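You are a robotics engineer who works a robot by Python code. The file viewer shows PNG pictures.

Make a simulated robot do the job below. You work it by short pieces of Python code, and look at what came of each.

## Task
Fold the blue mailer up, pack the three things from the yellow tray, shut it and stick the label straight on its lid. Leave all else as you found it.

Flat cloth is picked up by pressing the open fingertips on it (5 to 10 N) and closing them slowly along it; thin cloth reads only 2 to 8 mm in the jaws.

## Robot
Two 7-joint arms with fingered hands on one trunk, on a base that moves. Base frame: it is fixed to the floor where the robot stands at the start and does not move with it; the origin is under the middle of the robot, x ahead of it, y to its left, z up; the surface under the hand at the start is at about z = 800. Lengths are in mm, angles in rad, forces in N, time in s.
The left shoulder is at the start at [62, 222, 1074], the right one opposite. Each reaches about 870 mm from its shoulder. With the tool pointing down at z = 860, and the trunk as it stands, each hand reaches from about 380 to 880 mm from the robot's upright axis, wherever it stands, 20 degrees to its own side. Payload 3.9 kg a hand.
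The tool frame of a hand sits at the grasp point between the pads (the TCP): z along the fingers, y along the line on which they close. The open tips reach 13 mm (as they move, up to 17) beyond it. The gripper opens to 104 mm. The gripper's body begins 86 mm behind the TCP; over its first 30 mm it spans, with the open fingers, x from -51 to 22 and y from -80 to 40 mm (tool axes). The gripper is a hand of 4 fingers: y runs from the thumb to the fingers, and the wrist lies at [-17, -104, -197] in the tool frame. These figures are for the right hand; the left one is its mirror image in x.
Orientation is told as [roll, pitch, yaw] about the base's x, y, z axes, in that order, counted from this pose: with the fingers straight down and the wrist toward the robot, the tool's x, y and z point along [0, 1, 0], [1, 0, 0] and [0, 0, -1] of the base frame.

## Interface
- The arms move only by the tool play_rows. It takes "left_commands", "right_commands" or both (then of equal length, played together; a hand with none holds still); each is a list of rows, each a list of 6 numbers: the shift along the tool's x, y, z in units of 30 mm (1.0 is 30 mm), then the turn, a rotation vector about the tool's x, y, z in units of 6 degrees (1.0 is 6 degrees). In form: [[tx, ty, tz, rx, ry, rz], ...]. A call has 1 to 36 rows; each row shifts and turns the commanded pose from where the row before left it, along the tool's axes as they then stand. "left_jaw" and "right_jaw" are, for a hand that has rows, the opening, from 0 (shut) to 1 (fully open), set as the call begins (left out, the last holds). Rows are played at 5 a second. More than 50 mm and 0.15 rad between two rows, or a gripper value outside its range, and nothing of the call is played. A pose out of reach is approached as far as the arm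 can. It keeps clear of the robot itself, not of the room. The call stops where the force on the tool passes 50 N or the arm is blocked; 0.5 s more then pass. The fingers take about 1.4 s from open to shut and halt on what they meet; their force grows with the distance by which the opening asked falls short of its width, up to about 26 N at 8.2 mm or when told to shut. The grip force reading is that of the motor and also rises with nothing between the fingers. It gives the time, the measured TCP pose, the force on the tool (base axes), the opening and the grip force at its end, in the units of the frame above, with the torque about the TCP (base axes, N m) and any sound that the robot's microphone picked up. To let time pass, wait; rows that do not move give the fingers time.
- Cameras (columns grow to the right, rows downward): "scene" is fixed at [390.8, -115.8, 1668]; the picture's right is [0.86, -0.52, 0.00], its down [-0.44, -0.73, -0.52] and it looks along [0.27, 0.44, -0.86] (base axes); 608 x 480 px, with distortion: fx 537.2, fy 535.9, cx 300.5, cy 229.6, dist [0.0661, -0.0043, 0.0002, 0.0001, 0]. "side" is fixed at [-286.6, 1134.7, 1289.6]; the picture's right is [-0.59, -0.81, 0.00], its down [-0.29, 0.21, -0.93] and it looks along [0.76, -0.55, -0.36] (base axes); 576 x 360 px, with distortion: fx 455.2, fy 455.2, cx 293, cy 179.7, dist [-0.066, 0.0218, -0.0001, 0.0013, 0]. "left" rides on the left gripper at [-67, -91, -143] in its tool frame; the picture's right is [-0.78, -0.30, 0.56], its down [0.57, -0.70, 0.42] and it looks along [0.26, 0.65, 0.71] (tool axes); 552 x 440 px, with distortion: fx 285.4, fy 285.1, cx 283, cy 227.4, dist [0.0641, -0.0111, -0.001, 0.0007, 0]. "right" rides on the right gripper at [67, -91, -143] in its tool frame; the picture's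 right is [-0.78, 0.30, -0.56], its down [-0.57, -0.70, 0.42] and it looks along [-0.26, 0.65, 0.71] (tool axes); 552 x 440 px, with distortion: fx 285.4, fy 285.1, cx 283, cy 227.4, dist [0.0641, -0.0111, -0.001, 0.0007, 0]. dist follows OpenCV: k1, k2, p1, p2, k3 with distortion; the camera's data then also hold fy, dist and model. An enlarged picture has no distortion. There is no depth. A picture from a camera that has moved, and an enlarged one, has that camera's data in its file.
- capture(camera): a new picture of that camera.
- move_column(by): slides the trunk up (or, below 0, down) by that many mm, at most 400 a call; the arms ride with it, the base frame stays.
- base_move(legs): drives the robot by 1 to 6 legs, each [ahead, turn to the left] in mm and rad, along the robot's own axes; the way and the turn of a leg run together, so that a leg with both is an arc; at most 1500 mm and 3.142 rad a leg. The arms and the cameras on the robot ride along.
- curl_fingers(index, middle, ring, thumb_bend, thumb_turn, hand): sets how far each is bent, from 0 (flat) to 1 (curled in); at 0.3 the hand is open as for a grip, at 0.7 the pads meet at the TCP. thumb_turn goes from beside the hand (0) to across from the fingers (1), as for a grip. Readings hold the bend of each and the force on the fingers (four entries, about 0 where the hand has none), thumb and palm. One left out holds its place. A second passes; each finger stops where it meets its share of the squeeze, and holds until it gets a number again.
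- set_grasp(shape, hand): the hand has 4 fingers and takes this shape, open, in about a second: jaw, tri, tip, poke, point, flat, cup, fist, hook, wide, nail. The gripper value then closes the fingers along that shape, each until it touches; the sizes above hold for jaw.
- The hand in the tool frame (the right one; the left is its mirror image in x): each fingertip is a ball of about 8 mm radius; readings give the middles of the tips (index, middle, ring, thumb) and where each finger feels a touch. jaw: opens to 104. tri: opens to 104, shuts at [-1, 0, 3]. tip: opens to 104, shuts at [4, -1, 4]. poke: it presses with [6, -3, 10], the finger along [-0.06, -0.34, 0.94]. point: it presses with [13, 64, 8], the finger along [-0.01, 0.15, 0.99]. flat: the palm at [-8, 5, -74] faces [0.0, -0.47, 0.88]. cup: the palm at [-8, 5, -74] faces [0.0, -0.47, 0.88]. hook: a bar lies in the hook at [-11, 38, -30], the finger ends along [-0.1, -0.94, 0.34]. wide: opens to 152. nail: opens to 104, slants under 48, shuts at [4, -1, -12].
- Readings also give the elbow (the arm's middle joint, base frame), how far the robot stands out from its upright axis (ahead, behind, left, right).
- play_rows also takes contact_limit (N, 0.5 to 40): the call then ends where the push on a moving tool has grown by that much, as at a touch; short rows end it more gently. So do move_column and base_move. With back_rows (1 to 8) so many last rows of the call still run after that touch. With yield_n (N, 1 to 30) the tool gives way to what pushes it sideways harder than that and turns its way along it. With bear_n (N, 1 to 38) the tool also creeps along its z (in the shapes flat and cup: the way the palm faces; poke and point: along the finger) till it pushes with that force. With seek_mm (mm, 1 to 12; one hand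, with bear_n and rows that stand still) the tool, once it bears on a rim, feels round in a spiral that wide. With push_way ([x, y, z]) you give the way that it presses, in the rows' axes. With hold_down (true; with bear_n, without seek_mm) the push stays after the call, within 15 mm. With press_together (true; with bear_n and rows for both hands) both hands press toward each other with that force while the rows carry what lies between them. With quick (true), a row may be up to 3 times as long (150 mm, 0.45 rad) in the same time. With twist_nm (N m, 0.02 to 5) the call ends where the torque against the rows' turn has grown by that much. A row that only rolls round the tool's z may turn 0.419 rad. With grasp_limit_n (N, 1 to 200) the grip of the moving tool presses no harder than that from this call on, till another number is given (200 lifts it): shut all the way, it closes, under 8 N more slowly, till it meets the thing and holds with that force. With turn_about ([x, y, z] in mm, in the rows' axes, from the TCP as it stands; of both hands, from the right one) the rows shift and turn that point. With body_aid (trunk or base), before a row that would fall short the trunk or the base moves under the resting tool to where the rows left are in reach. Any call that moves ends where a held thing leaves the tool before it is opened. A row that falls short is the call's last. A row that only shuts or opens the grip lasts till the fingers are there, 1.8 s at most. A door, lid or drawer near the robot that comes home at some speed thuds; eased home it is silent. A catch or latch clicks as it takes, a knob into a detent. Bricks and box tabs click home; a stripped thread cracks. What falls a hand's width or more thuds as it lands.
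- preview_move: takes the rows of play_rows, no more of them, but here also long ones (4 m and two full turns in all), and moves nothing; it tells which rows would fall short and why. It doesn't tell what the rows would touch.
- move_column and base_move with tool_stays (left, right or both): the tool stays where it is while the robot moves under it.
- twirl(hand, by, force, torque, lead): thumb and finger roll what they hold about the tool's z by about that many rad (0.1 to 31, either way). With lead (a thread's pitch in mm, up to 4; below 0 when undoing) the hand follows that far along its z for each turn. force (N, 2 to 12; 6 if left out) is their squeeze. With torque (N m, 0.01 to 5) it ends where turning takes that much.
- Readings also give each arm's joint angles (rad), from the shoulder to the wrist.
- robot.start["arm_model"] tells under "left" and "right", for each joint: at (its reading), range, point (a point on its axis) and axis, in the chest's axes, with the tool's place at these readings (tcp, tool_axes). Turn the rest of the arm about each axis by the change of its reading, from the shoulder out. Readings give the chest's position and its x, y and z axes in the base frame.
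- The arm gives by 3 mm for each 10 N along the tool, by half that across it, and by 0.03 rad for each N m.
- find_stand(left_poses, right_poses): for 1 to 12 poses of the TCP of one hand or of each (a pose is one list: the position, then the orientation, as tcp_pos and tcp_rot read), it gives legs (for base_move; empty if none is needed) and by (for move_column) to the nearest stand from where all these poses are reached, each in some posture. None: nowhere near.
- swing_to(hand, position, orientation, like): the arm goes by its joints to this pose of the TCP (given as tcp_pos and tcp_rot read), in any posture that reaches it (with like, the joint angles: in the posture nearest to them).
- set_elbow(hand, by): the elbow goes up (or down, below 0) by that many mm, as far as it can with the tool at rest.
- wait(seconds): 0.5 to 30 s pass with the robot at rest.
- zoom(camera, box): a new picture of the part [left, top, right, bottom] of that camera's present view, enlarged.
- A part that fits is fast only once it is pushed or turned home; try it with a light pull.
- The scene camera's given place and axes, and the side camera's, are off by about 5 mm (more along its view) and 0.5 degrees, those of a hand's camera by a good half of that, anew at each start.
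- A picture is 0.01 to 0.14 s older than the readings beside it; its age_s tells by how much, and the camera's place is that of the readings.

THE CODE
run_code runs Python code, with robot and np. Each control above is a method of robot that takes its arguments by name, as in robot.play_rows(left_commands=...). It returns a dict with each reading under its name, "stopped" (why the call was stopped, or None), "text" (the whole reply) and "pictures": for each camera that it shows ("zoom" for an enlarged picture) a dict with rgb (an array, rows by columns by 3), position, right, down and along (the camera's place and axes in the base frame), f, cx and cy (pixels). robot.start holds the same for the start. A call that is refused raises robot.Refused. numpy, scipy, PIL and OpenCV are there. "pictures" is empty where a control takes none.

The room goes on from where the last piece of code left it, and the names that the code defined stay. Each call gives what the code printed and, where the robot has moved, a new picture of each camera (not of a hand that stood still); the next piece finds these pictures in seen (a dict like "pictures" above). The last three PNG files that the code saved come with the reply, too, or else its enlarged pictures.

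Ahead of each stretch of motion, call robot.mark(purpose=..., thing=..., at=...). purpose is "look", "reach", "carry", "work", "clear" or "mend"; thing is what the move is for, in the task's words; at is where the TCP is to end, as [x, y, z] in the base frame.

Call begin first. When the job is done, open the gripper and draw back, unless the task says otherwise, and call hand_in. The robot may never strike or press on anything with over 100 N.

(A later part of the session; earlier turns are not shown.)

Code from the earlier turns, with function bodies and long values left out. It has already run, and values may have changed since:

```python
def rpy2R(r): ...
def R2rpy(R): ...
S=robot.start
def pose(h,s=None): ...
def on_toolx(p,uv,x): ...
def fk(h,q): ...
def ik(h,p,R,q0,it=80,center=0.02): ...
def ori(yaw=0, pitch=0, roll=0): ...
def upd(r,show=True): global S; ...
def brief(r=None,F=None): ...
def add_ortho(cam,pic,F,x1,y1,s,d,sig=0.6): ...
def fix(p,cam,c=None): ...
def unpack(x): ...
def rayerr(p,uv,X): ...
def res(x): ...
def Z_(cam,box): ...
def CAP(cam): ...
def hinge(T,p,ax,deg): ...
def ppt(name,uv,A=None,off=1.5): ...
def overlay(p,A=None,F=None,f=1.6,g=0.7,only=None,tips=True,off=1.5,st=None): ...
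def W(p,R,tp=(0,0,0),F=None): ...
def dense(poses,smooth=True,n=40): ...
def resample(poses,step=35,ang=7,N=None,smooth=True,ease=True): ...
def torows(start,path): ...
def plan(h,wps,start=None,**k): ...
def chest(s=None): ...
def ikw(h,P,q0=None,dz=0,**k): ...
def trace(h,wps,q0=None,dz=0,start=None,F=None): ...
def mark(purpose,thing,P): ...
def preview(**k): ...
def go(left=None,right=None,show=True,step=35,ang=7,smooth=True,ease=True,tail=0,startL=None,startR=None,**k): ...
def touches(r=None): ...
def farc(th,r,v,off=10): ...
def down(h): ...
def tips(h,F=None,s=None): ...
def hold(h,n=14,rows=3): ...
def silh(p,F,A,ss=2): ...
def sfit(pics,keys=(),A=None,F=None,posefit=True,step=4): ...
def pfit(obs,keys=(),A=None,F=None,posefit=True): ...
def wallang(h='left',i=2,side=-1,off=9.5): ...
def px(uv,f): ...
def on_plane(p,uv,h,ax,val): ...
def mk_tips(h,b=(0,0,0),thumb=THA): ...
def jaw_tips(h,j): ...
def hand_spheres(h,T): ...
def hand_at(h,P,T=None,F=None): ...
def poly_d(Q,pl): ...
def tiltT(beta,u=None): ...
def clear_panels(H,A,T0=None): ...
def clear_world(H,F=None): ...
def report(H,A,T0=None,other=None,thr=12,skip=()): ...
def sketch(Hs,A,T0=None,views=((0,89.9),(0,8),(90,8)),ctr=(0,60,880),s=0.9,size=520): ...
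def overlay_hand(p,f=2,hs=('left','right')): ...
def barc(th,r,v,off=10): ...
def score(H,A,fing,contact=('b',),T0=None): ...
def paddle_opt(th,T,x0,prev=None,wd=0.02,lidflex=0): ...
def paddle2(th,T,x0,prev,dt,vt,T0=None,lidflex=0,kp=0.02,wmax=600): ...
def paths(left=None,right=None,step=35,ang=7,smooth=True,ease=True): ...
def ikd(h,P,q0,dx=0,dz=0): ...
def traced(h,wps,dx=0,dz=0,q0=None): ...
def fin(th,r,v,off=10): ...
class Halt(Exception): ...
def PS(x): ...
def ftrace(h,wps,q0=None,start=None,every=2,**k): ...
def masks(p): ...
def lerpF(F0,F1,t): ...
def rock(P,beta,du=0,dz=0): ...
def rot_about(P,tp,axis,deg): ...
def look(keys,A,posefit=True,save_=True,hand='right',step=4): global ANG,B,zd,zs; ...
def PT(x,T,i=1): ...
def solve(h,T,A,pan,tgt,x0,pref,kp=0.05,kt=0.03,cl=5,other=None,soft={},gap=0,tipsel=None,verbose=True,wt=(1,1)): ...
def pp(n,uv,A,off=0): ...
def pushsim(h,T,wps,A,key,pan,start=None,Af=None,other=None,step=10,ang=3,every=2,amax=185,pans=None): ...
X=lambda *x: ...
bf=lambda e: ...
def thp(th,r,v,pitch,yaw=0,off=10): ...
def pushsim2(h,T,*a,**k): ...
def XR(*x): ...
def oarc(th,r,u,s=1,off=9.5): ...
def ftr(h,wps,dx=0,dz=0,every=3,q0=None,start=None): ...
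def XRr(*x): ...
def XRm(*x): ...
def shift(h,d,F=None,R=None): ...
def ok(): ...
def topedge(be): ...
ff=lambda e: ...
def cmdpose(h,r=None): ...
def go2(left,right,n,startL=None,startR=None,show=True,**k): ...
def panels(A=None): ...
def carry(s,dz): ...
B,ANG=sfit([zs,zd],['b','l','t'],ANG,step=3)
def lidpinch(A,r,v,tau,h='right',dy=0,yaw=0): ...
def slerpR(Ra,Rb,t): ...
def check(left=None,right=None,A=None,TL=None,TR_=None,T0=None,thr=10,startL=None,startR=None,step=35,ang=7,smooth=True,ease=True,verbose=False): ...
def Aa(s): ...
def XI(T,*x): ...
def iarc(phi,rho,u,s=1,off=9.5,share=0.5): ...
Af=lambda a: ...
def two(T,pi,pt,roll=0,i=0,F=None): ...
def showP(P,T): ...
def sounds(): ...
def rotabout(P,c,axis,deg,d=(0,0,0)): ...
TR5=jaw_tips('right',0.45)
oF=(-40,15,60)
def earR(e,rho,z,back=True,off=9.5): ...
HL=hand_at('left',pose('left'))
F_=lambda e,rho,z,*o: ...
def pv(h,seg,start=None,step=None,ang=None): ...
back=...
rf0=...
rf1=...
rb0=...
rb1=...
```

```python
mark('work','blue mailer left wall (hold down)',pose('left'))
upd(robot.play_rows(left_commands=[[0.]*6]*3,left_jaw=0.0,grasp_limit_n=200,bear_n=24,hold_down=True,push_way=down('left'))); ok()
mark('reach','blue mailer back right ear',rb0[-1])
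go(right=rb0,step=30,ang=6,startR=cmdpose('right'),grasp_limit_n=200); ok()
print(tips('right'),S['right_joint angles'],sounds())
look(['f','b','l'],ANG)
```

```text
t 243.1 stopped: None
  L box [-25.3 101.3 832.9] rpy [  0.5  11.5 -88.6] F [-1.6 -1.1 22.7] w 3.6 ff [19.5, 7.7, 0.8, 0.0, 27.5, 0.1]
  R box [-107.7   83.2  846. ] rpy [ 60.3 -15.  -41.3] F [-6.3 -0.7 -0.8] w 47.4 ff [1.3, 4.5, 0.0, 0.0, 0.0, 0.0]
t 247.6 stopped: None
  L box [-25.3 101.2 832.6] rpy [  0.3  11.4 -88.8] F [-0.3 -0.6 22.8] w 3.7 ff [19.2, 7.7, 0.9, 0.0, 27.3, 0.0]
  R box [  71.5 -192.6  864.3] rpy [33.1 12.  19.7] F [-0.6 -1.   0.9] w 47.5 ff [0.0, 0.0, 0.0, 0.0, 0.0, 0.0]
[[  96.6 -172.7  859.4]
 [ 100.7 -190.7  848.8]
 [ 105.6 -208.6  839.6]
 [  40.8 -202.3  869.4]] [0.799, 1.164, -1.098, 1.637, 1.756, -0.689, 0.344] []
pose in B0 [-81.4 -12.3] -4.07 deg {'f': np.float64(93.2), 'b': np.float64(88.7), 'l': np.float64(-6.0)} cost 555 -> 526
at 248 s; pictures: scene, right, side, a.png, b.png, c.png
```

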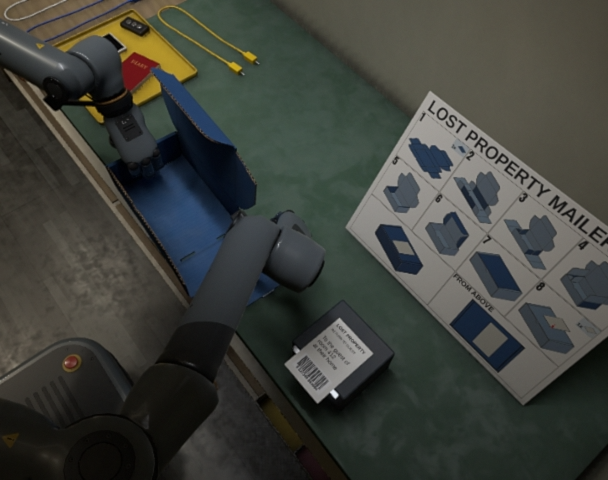

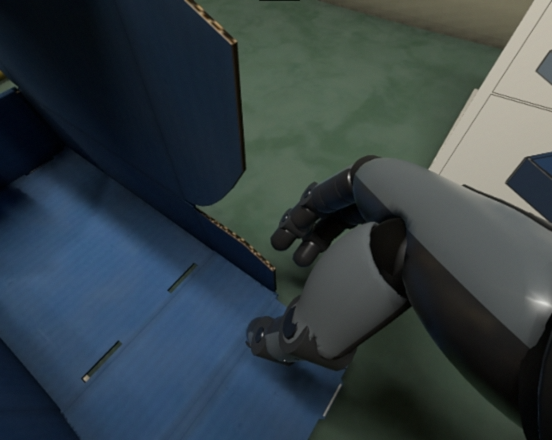

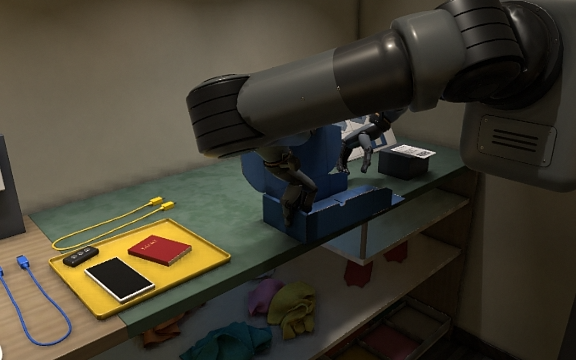

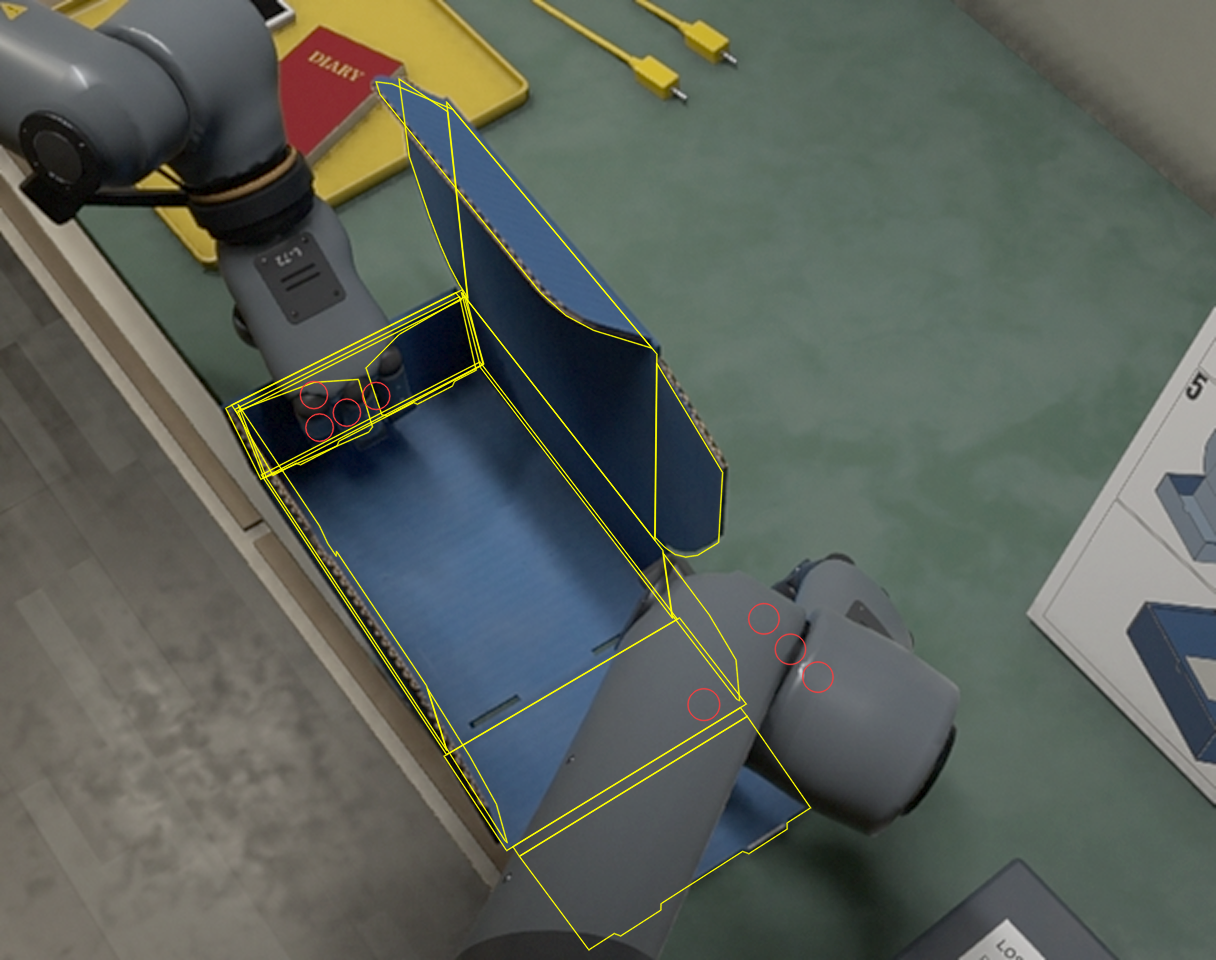

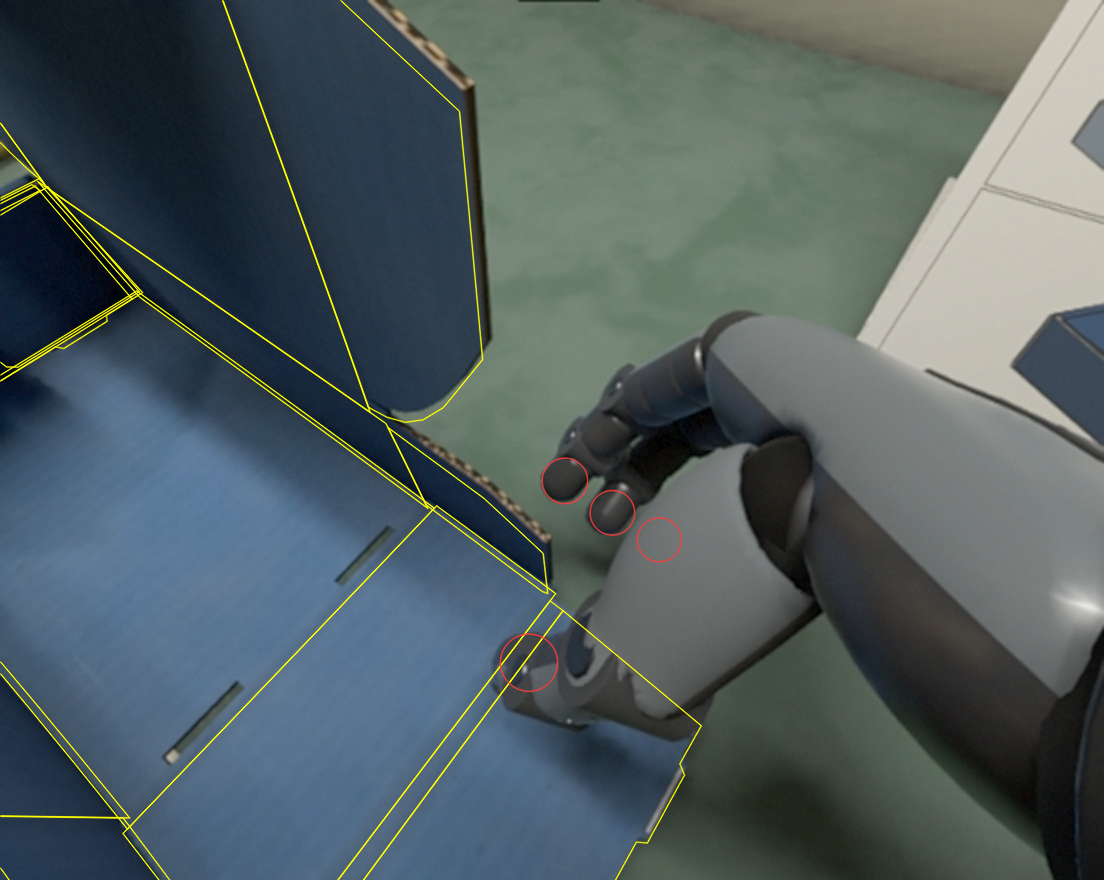

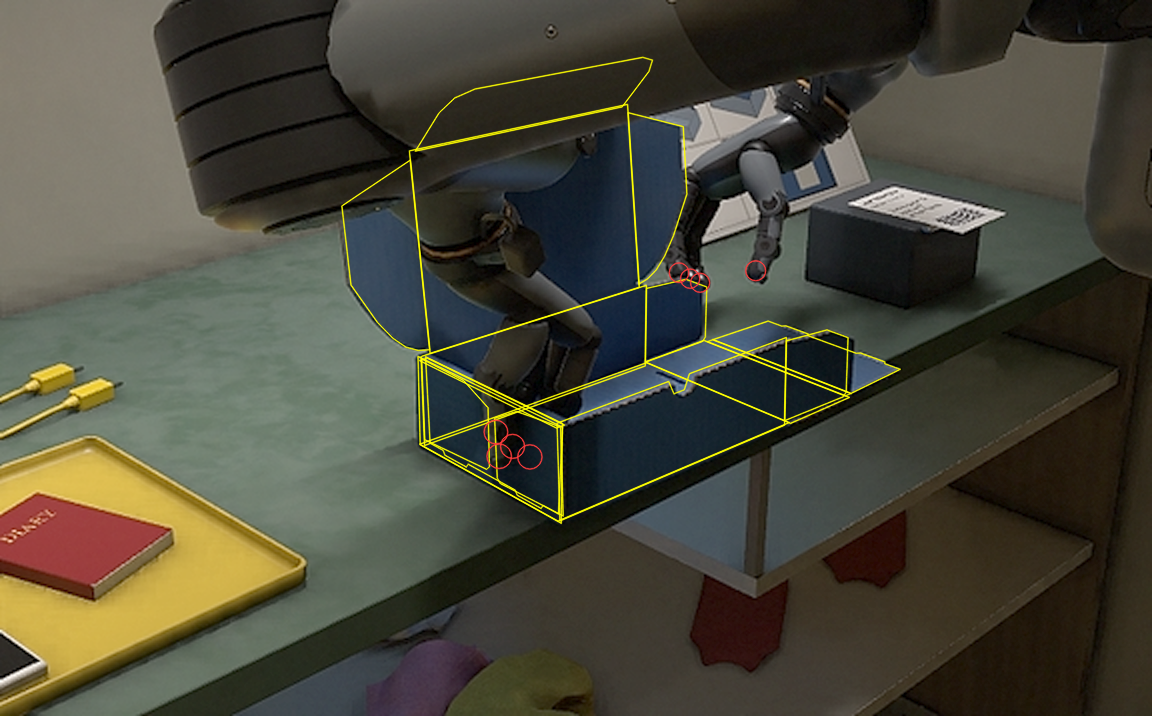

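```python
ANG.update(f=91)
rb1=[XI(TR5,*earR(-2,52,851),18,-12,32),XI(TR5,*earR(20,49,850),14,-11,32),XI(TR5,*earR(48,48,850),6,-8,32),XI(TR5,*earR(80,48,850),-4,-4,33),XI(TR5,*earR(110,49,850),-17,0,34),XI(TR5,*earR(140,51,850),-31,4,34),XI(TR5,*earR(171,53,850),-43,10,33)]
ps=pushsim('right',TR5,rb1,ANG,'ebR','ebR',other=HL,step=6,ang=2,every=6)
print(report(hand_at('right',rb1[-1],TR5),dict(ANG,ebR=171),other=HL,thr=14))
assert pv('right',rb1,step=12,ang=5)
mark('work','blue mailer back right ear',rb1[-1])
go(right=rb1,step=12,ang=5); ok()
print(tips('right'),S['right_joint angles'],sounds())
look(['f','b','l'],dict(ANG,ebR=170))
```

```text
0 [  97. -185.  845.] ebR=0 gap 10  
6 [  66. -176.  839.] ebR=23 idxT ebR at [ 122. -159.] edge0°  
12 [  38. -161.  839.] ebR=58 idxT ebR at [ 121. -159.] edge0°  
18 [  23. -137.  839.] ebR=90 idxT ebR at [ 121. -159.] edge0°  
24 [  19. -114.  838.] ebR=114 idxT ebR at [ 121. -160.] edge0°  
30 [ 25. -92. 839.] ebR=139 idxT ebR at [ 121. -162.] edge0°  
36 [ 42. -75. 839.] ebR=165 idxT ebR at [ 121. -163.] edge0°  
37 [ 46. -73. 839.] ebR=170 idx2 ebR at [ 135. -153.] edge0°  
b[idx2 7 idx3 8 idxT 9 mid2 14] l[idx2 8 idx3 11] ebR[idx2 1 idx3 1 idxT 1 mid2 10]
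18 every row is in reach
t 251.7 stopped: None
  L box [-25.9 102.2 832.4] rpy [  0.3  11.4 -88.7] F [-1.4  0.1 22.5] w 3.7 ff [19.2, 7.5, 0.9, 0.1, 27.4, 0.0]
  R box [ 25.4 -44.7 844.9] rpy [ 33.2 -10.1 -43. ] F [-1.  -0.5  1. ] w 47.6 ff [0.6, 0.0, 0.0, 0.0, 0.1, 0.1]
[[ 54.3 -57.6 851.9]
 [ 43.2 -72.3 841.1]
 [ 32.2 -87.3 832. ]
 [  3.  -22.3 837.4]] [0.223, 0.426, -1.0, 1.777, -0.567, -1.328, 2.162] []
pose in B0 [-81.2 -11.8] -4.17 deg {'f': np.float64(93.0), 'b': np.float64(88.8), 'l': np.float64(-6.0)} cost 556 -> 518
at 252 s; pictures: scene, right, side, a.png, b.png, c.png
```

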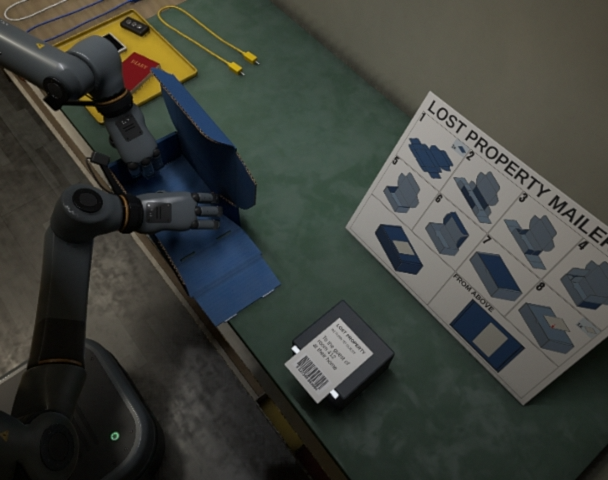

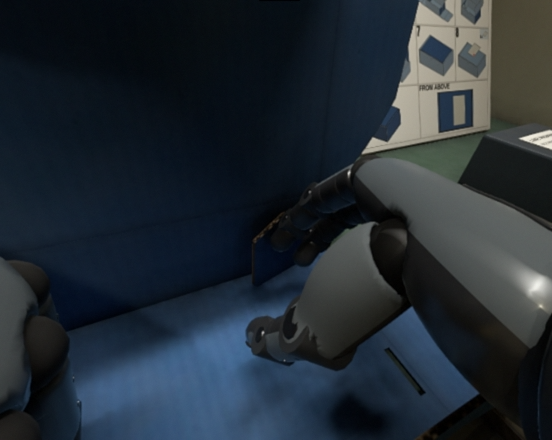

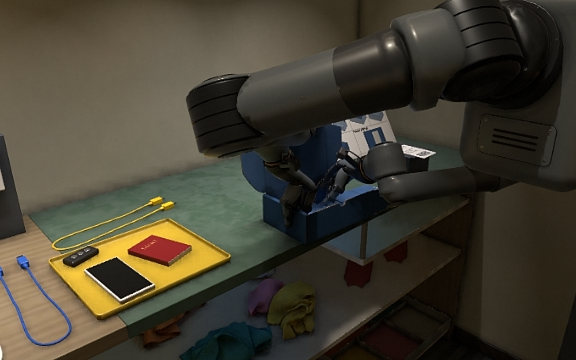

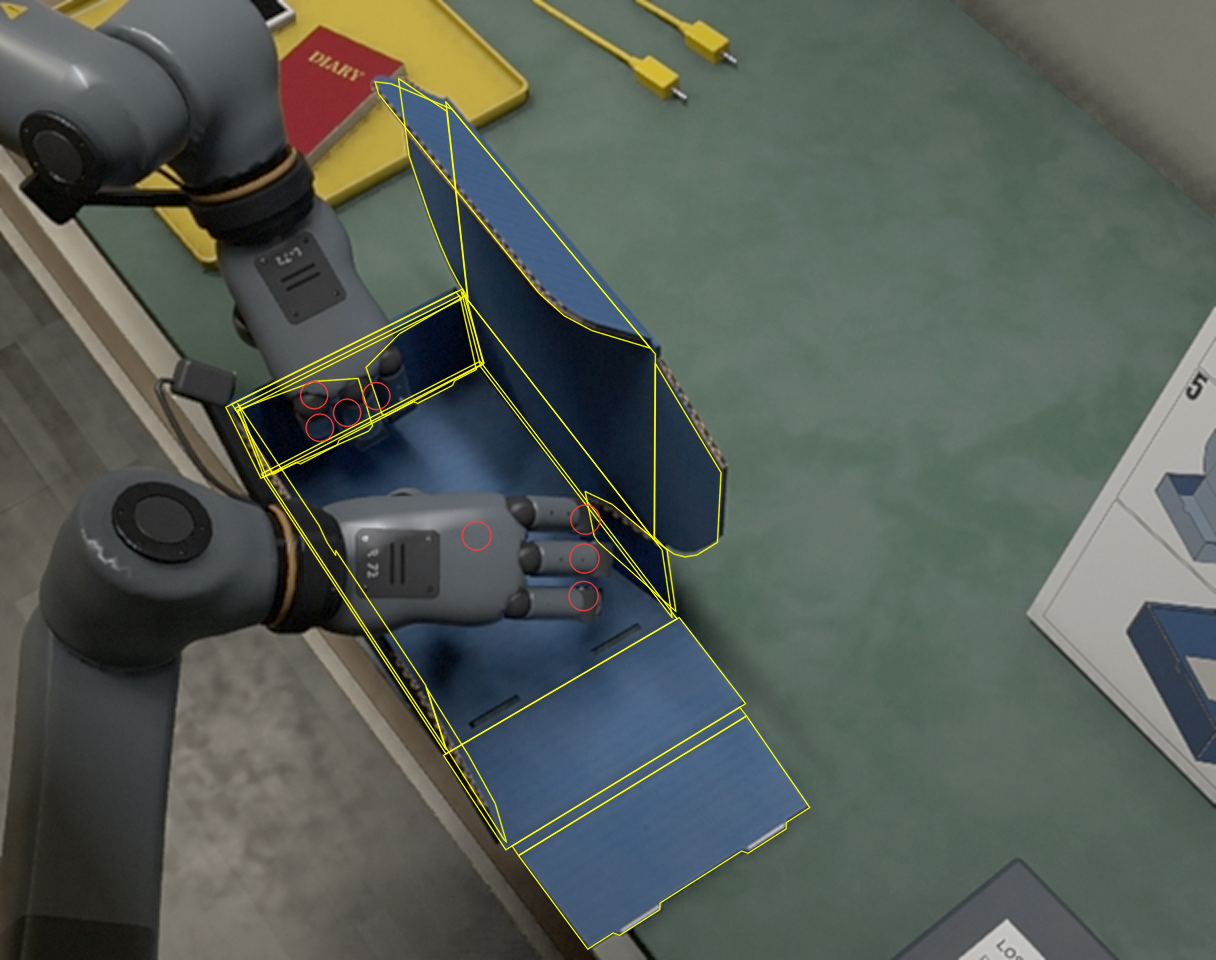

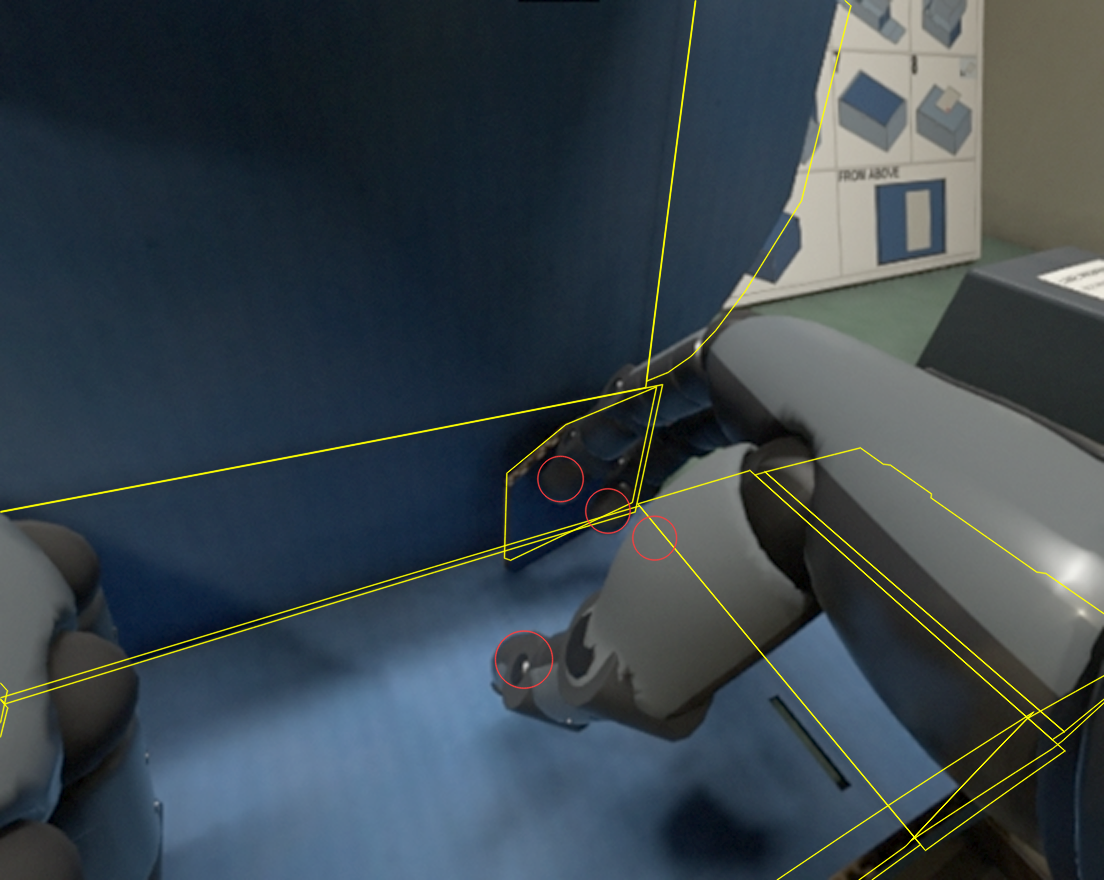

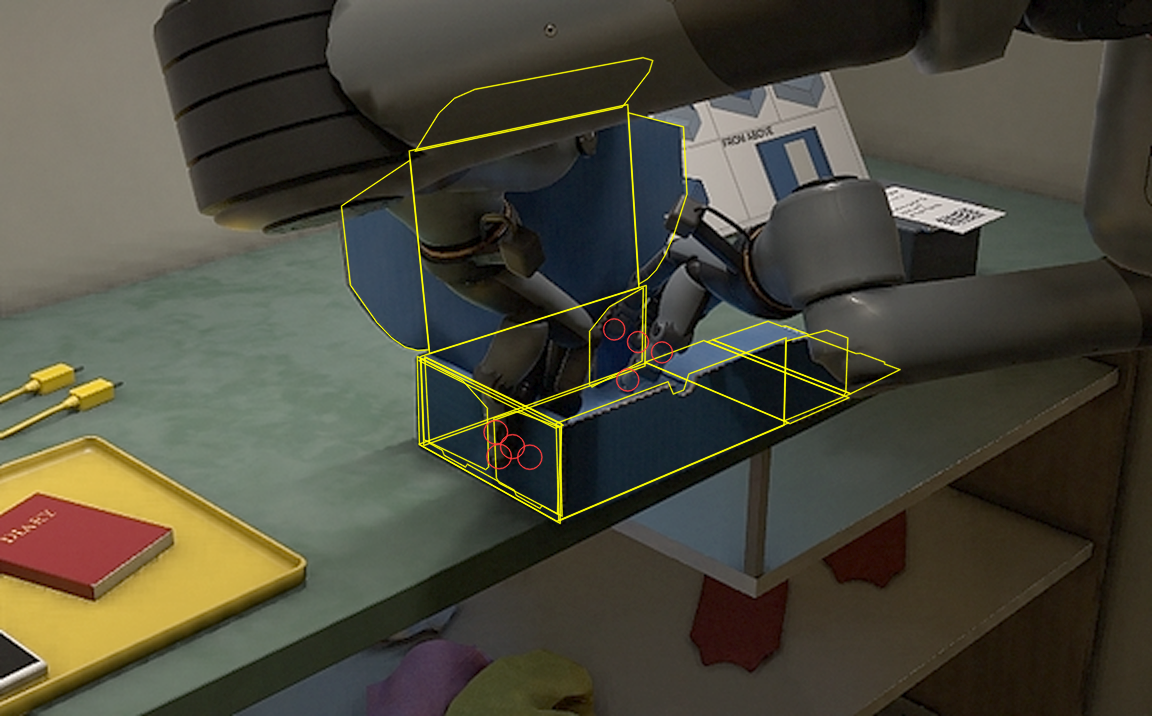

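```python
ANG.update(f=91,ebR=88)
rf0=[XI(TR5,*earR(135,52,856),-35,10,33),XI(TR5,*earR(97,52,876),-28,10,32),XI(TR5,-5,-140,915,-22,10,30),XI(TR5,-80,-152,918,-18,12,26),XI(TR5,-108,-154,890,-16,15,24),XI(TR5,-102,-154,851,-15,18,22)]
F_=lambda e,rho,z,*o: XI(TR5,*earR(e,rho,z,False),*o)
rf1=[F_(15,44,849,-14,18,22),F_(50,44,848,-12,15,23),F_(85,45,848,-8,12,25),F_(115,47,848,-4,10,27),F_(145,51,848,0,8,28),F_(171,54,848,3,6,28)]
check(right=rf0,A=lambda s:dict(ANG,ebR=max(88,165-420*s)),TR_=TR5,thr=8,step=20)
ps=pushsim('right',TR5,rf1,ANG,'efR','efR',start=rf0[-1],other=HL,step=6,ang=2,every=3)
ftr('right',rf0+rf1,every=2); pv('right',rf0+rf1,step=25,ang=6)
```

```text
0 L:  | R: ebR[idx2 -8 idx3 -6 midT -2 idxT -1]
1 L:  | R: ebR[midT -7 mid3 -5 idx2 -4 idx3 -2]
2 L:  | R: ebR[mid3 -9 midT -4 mid2 -4 idx2 2]
3 L:  | R: ebR[midT -2 idxT 0 idx3 1 mid3 1]
17 rows
0 [ -98. -173.  843.] efR=-1 gap 7  
3 [ -80. -174.  842.] efR=10 idx2 efR at [-137. -160.] edge17°  
6 [ -62. -172.  841.] efR=30 idx2 efR at [-136. -161.] edge17°  
9 [ -46. -163.  840.] efR=52 idxT efR at [-120. -154.] edge0°  
12 [ -33. -148.  840.] efR=76 idxT efR at [-121. -155.] edge0°  
15 [ -28. -129.  839.] efR=101 idxT efR at [-121. -154.] edge0°  
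18 [ -27. -109.  839.] efR=124 idxT efR at [-121. -158.] edge0°  
21 [-35. -92. 838.] efR=145 idxT efR at [-120. -161.] edge0°  
24 [-48. -79. 838.] efR=166 idxT efR at [-120. -163.] edge0°  
25 [-54. -76. 838.] efR=172 idxT efR at [-120. -164.] edge0°  
dx 0 dz 0 maxerr 0 max joint step 0.20
  q4  1.9  2.1  2.3  2.4  2.4  2.2  2.2  2.2
  q5 -0.6 -0.4 -0.3 -0.4 -0.7 -0.8 -0.4 -0.2
  q6 -1.2 -1.0 -1.0 -1.0 -0.9 -0.8 -0.7 -0.7
  q7  2.0  1.8  1.7  1.7  1.8  1.8  1.7  1.5
19 every row is in reach
at 252 s; pictures: scene, side
```

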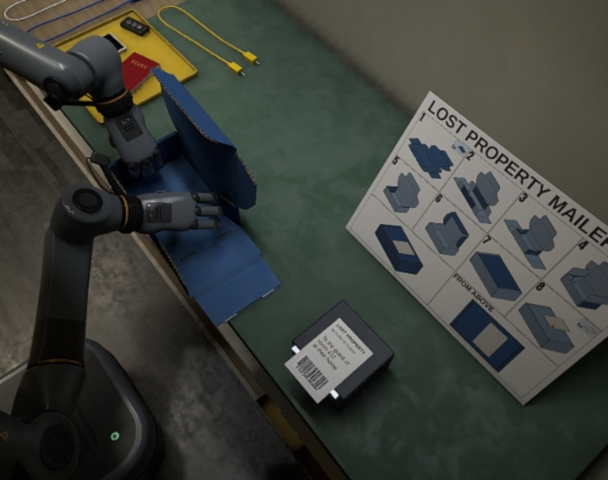

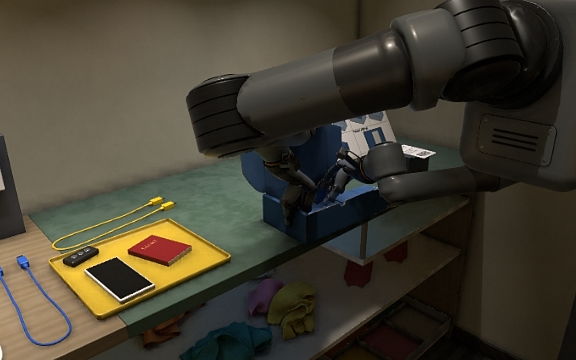

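```python
mark('reach','blue mailer front right ear',rf0[-1])
go(right=rf0,step=26,ang=6); ok()
print(tips('right'))
mark('work','blue mailer front right ear',rf1[-1])
go(right=rf1,step=12,ang=5); ok()
print(tips('right'),S['right_joint angles'],sounds())
look(['f','b','l','ebR'],dict(ANG,efR=170))
```

```text
t 254.6 stopped: None
  L box [-27.  102.  833.3] rpy [  0.3  11.4 -88.6] F [-1.8 -0.3 24.8] w 3.6 ff [19.0, 7.8, 1.0, 0.0, 27.3, 0.0]
  R box [-133.9 -155.8  841.2] rpy [ 22.1 -17.7 -15. ] F [-0.1 -0.7 -0.3] w 47.5 ff [0.1, 0.0, 0.0, 0.0, 0.1, 0.1]
[[-102.8 -153.3  850.1]
 [-105.9 -173.2  843.3]
 [-108.8 -193.1  838.2]
 [-163.  -147.1  829.5]]
t 258.0 stopped: None
  L box [-27.  102.  833.2] rpy [  0.3  11.4 -88.6] F [-1.3 -0.3 23.8] w 3.6 ff [19.2, 7.8, 0.9, 0.1, 27.2, 0.0]
  R box [-84.3 -70.3 843.1] rpy [27.8 -6.2  2.7] F [ 1.4  0.1 -0.8] w 47.0 ff [0.7, 0.0, 0.0, 0.0, 0.0, 0.0]
[[ -54.4  -58.4  847.1]
 [ -52.5  -77.6  838. ]
 [ -50.2  -96.8  830.5]
 [-116.5  -70.8  837.7]] [0.15, 1.047, -1.086, 2.197, -0.23, -0.712, 1.785] []
pose in B0 [-81.2 -11.8] -4.17 deg {'f': np.float64(91.6), 'b': np.float64(88.8), 'l': np.float64(-6.0), 'ebR': np.float64(88.3)} cost 551 -> 546
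at 258 s; pictures: scene, right, side, a.png, b.png, c.png
```

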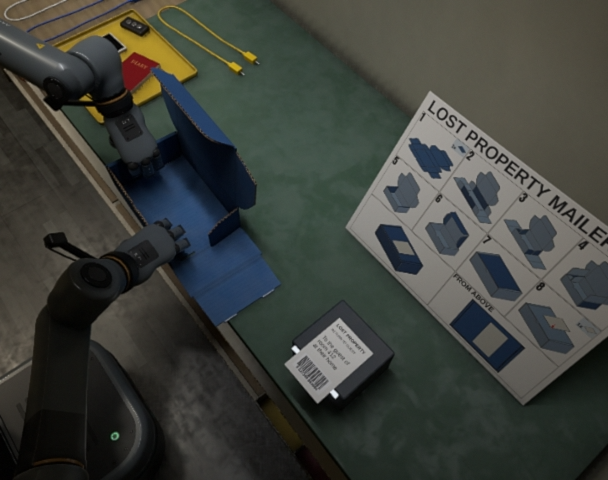

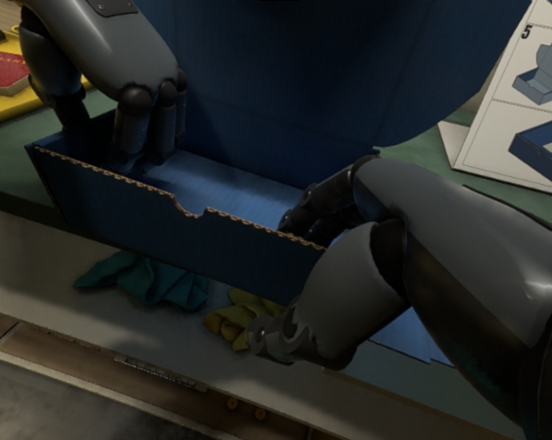

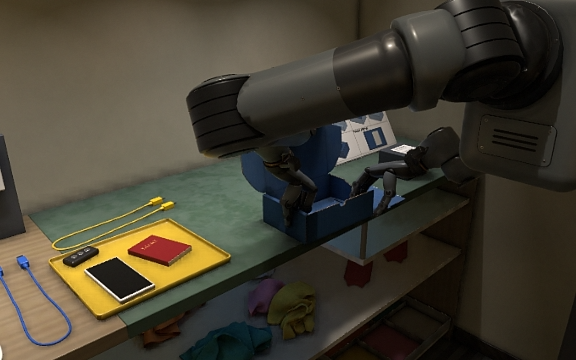

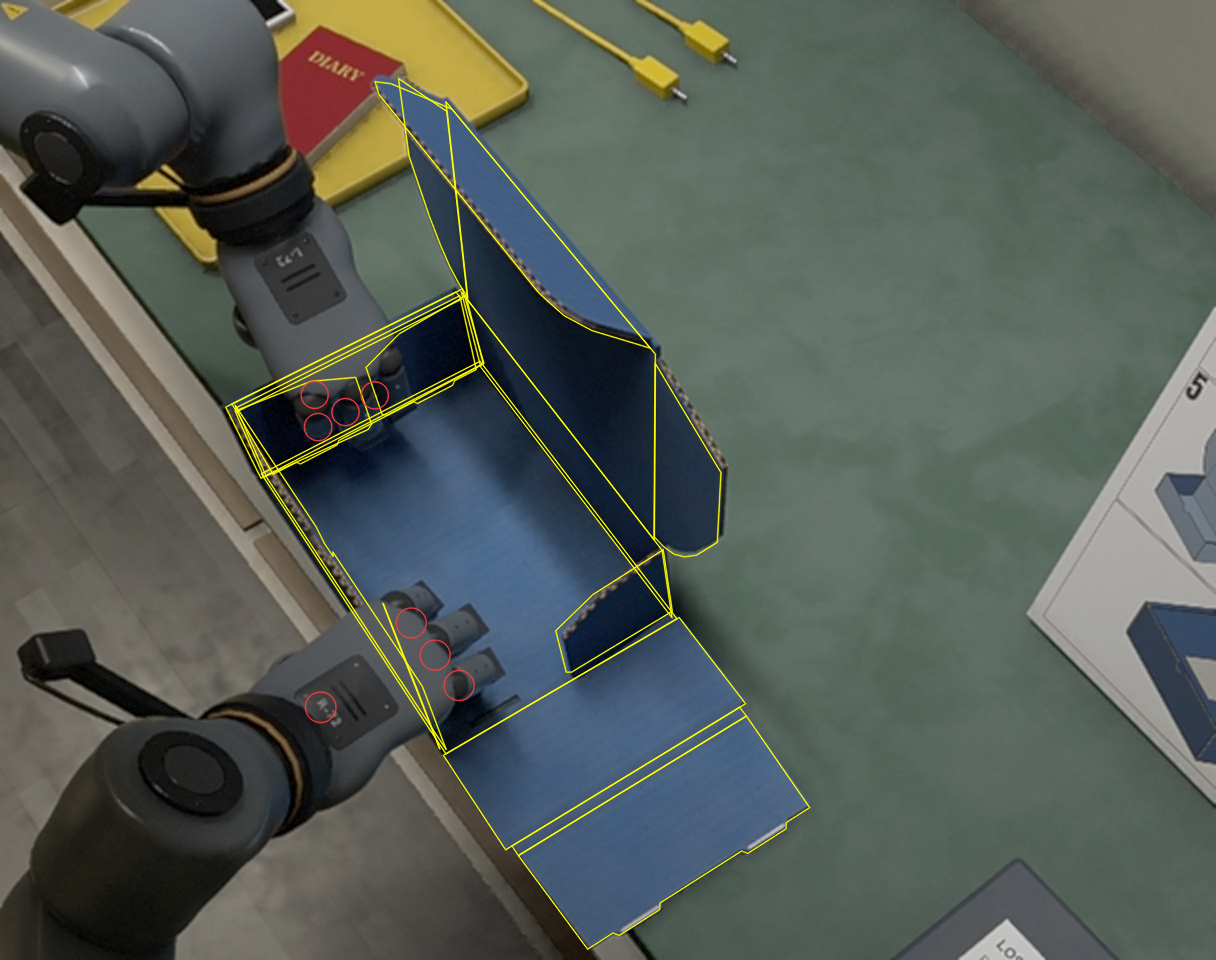

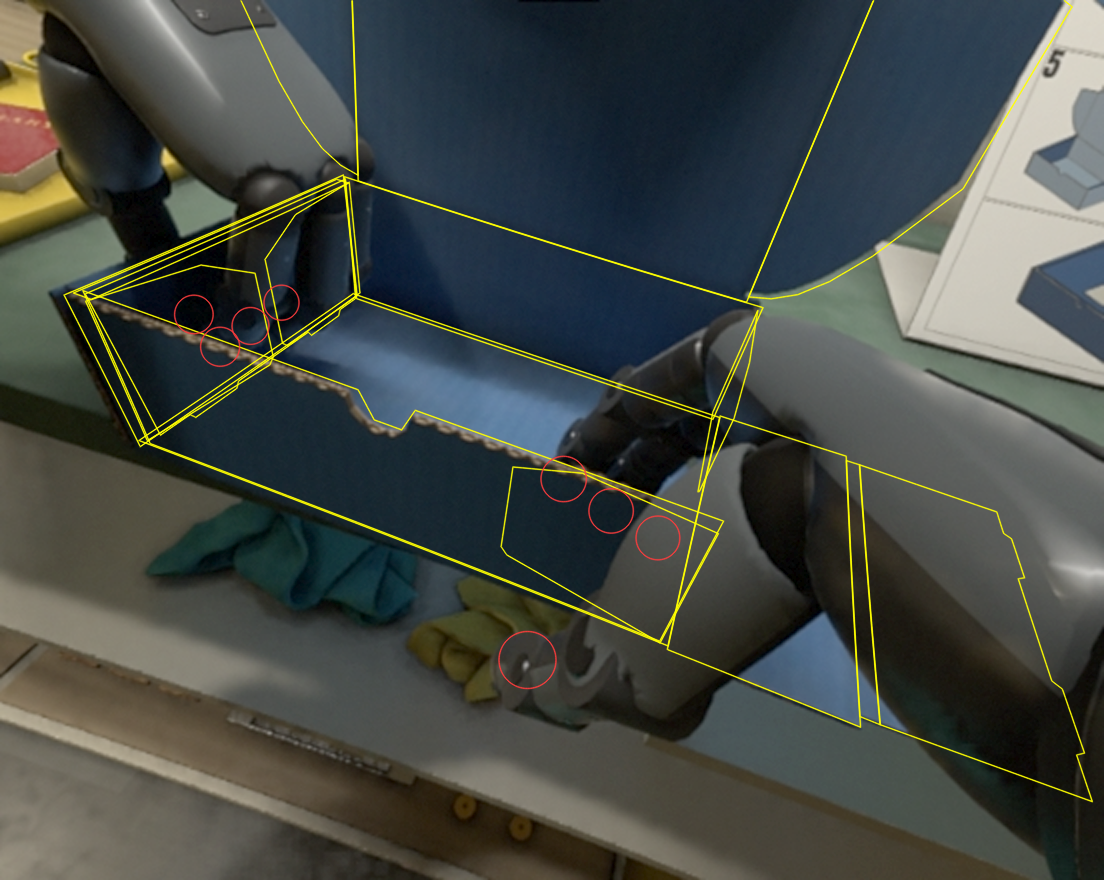

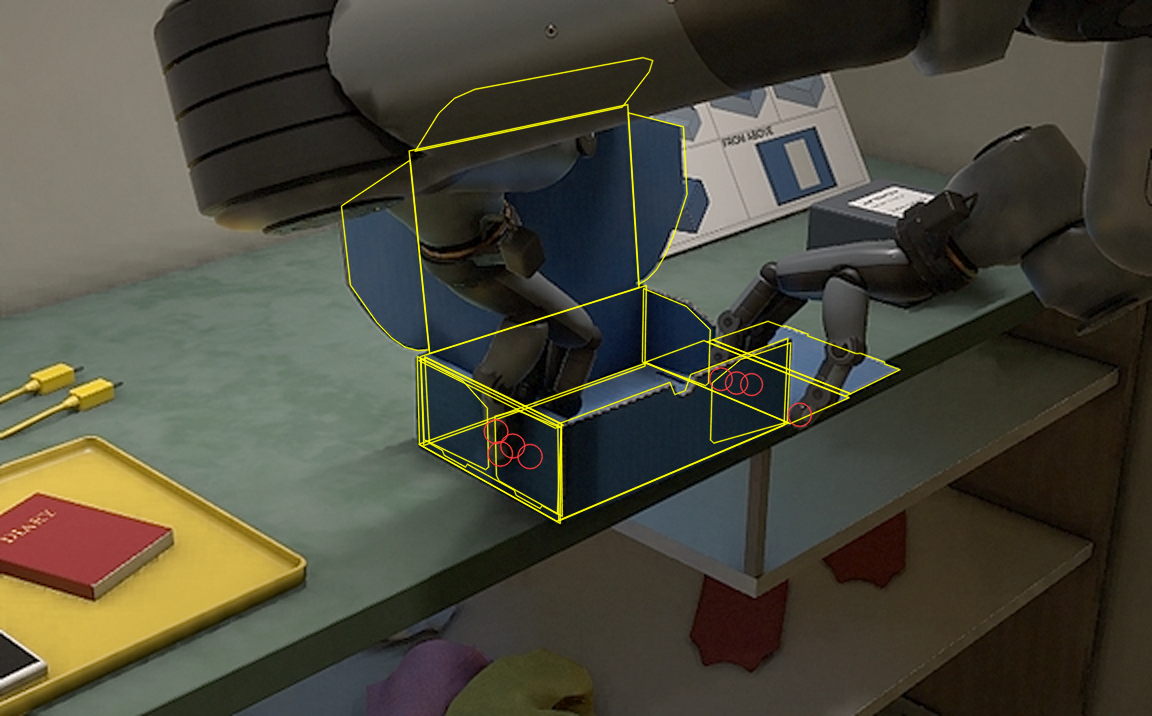

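```python
ANG.update(f=90.5,ebR=89,efR=89)
TW=jaw_tips('right',0.5); print(np.round(TW,1))
def WI(*x): return XI(TW,*x)
wr0=[WI(*earR(135,52,852,False),0,10,27),WI(*earR(92,50,856,False),0,18,22),WI(-50,-175,856,0,30,14),WI(-88,-215,825,2,50,5),WI(-88,-224,778,3,64,0),WI(-57,-225,768,3,66,0)]
check(right=wr0,A=lambda s:dict(ANG,efR=max(89,165-600*s)),TR_=TW,thr=8,step=20)
oa=lambda th,r,u,off=9.5: oarc(th,r,u,-1,off)
wr1=[WI(*oa(6,112,-56,18),3,66,-2),WI(*oa(20,112,-55,16),6,66,-8),WI(*oa(38,113,-48,14),16,64,-10),WI(*oa(58,115,-32,12),34,60,-6),WI(*oa(76,117,-18,10),52,54,0),WI(*iarc(0,46,-14,-1),66,50,2)]
AfR=lambda a: dict(oR=min(a,90),rR=max(0,a-90)/2,iR=max(0,a-90)/2)
wr2=[WI(*iarc(30,45,-14,-1),76,44,2),WI(*iarc(60,44,-14,-1),84,34,1),WI(*iarc(90,44,-14,-1),89,21,0),WI(*iarc(112,47,-14,-1),90,11,0),WI(*iarc(133,54,-14,-1),90,2,0)]
ps=pushsim('right',TW,wr1+wr2,dict(ANG,w=0,oR=0),'w','iR',pans=['oR','rR','iR'],start=wr0[-1],Af=AfR,other=HL,step=6,ang=2,every=3,amax=260)
for w in wr2: showP(w,TW)
ftr('right',wr0+wr1+wr2,every=2); pv('right',wr0+wr1+wr2,step=32,ang=7)
```

```text
[[  9.5  33.8   3.7]
 [-10.9  33.8   4.1]
 [-32.8  33.8   0.9]
 [  0.  -34.4   2.5]]
0 L:  | R: efR[mid3 -8 midT -7 idx2 -2 mid2 -1]
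1 L:  | R: efR[mid2 -6 mid3 -3 ringT -0 ring3 2]
2 L:  | R: f[thT 6] efR[midT -3 mid3 -2 idx3 -1 idx2 1]
3 L:  | R: efR[idxT -2 idx3 -1 idx2 6]
14 L:  | R: iR[mid2 3 idx2 7]
15 L:  | R: iR[mid2 -2 mid1 3 idx2 3 idx1 8] table[idxT 6 midT 6]
16 rows
0 [ -55. -246.  774.] w=5 mid2 iR at [ -78. -247.] edge49°  
3 [ -55. -247.  792.] w=12 mid2 iR at [ -78. -249.] edge54°  
6 [ -55. -246.  810.] w=20 idx2 iR at [ -76. -227.] edge32°  
9 [ -55. -244.  828.] w=29 idx2 iR at [ -75. -230.] edge30°  
12 [ -51. -239.  845.] w=37 idx2 iR at [ -72. -235.] edge18°  
15 [ -45. -231.  861.] w=46 gap 1  
18 [ -39. -224.  872.] w=52 idx1 iR at [ -74. -250.] edge25°  
21 [ -32. -216.  881.] w=56 idx1 iR at [ -68. -254.] edge4°  
24 [ -26. -208.  889.] w=59 idx2 iR at [ -57. -254.] edge2°  
27 [ -20. -200.  895.] w=62 gap 1  
30 [ -15. -191.  901.] w=66 idx2 iR at [ -33. -244.] edge0°  
33 [  -9. -181.  905.] w=69 idx2 iR at [ -29. -245.] edge0°  
36 [  -5. -171.  909.] w=74 idx2 iR at [ -25. -246.] edge0°  
39 [  -1. -161.  913.] w=78 idx2 iR at [ -21. -248.] edge0°  
42 [   2. -149.  918.] w=83 idxT iR at [ -16. -233.] edge0°  
45 [   4. -136.  921.] w=88 gap 1  
48 [   5. -122.  921.] w=99 idxT iR at [ -14. -232.] edge0°  
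51 [   6. -107.  919.] w=115 idxT iR at [ -14. -232.] edge0°  
54 [  6. -94. 916.] w=129 idxT iR at [ -14. -233.] edge0°  
57 [  6. -83. 909.] w=144 idxT iR at [ -14. -232.] edge0°  
60 [  6. -75. 901.] w=157 idxT iR at [ -14. -232.] edge0°  
63 [  7. -68. 891.] w=170 midT iR at [   7. -231.] edge0°  
66 [  6. -64. 881.] w=183 midT iR at [   6. -232.] edge0°  
69 [  6. -61. 870.] w=196 midT iR at [   6. -234.] edge0°  
72 [  6. -60. 857.] w=210 midT iR at [   6. -237.] edge0°  
75 [  6. -61. 842.] w=223 midT iR at [   6. -242.] edge0°  
[  2. -44.  76.] [[-14.0, -97.0, 920.0], [6.0, -101.0, 919.0], [27.0, -108.0, 921.0], [-17.0, -148.0, 873.0]]
[  1. -34.  84.] [[-14.0, -77.0, 906.0], [6.0, -78.0, 905.0], [28.0, -82.0, 907.0], [-10.0, -134.0, 868.0]]
[ -0. -21.  89.] [[-14.0, -65.0, 884.0], [6.0, -65.0, 883.0], [28.0, -66.0, 886.0], [-6.0, -129.0, 860.0]]
[  0. -11.  90.] [[-14.0, -61.0, 864.0], [6.0, -61.0, 864.0], [28.0, -61.0, 867.0], [-4.0, -128.0, 853.0]]
[ 0. -2. 90.] [[-14.0, -61.0, 842.0], [6.0, -61.0, 842.0], [28.0, -61.0, 845.0], [-4.0, -129.0, 841.0]]
dx 0 dz 0 maxerr 178 max joint step 0.37
  q4  2.2  2.1  2.1  1.9  1.7  1.4  1.3  1.6  1.7  1.7  1.7  1.7  1.6  1.5  1.5  1.5  1.6  1.6
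  q5 -0.3 -0.6 -1.1 -1.8 -2.0 -2.1 -2.1 -2.0 -2.0 -2.0 -2.0 -2.0 -1.8 -1.8 -1.9 -1.9 -1.9 -1.9
  q6 -0.7 -0.6 -0.5 -0.5 -0.8 -1.1 -1.2 -1.1 -1.0 -0.9 -0.9 -1.0 -1.2 -1.3 -1.2 -1.1 -0.9 -0.8
  q7  1.7  1.8  1.9  2.5  2.7  2.8  2.8  2.6  2.7  2.9  3.0  3.0  3.0  3.0  3.0  3.0  3.0  3.0
31 every row is in reach
at 258 s; pictures: scene, side
```

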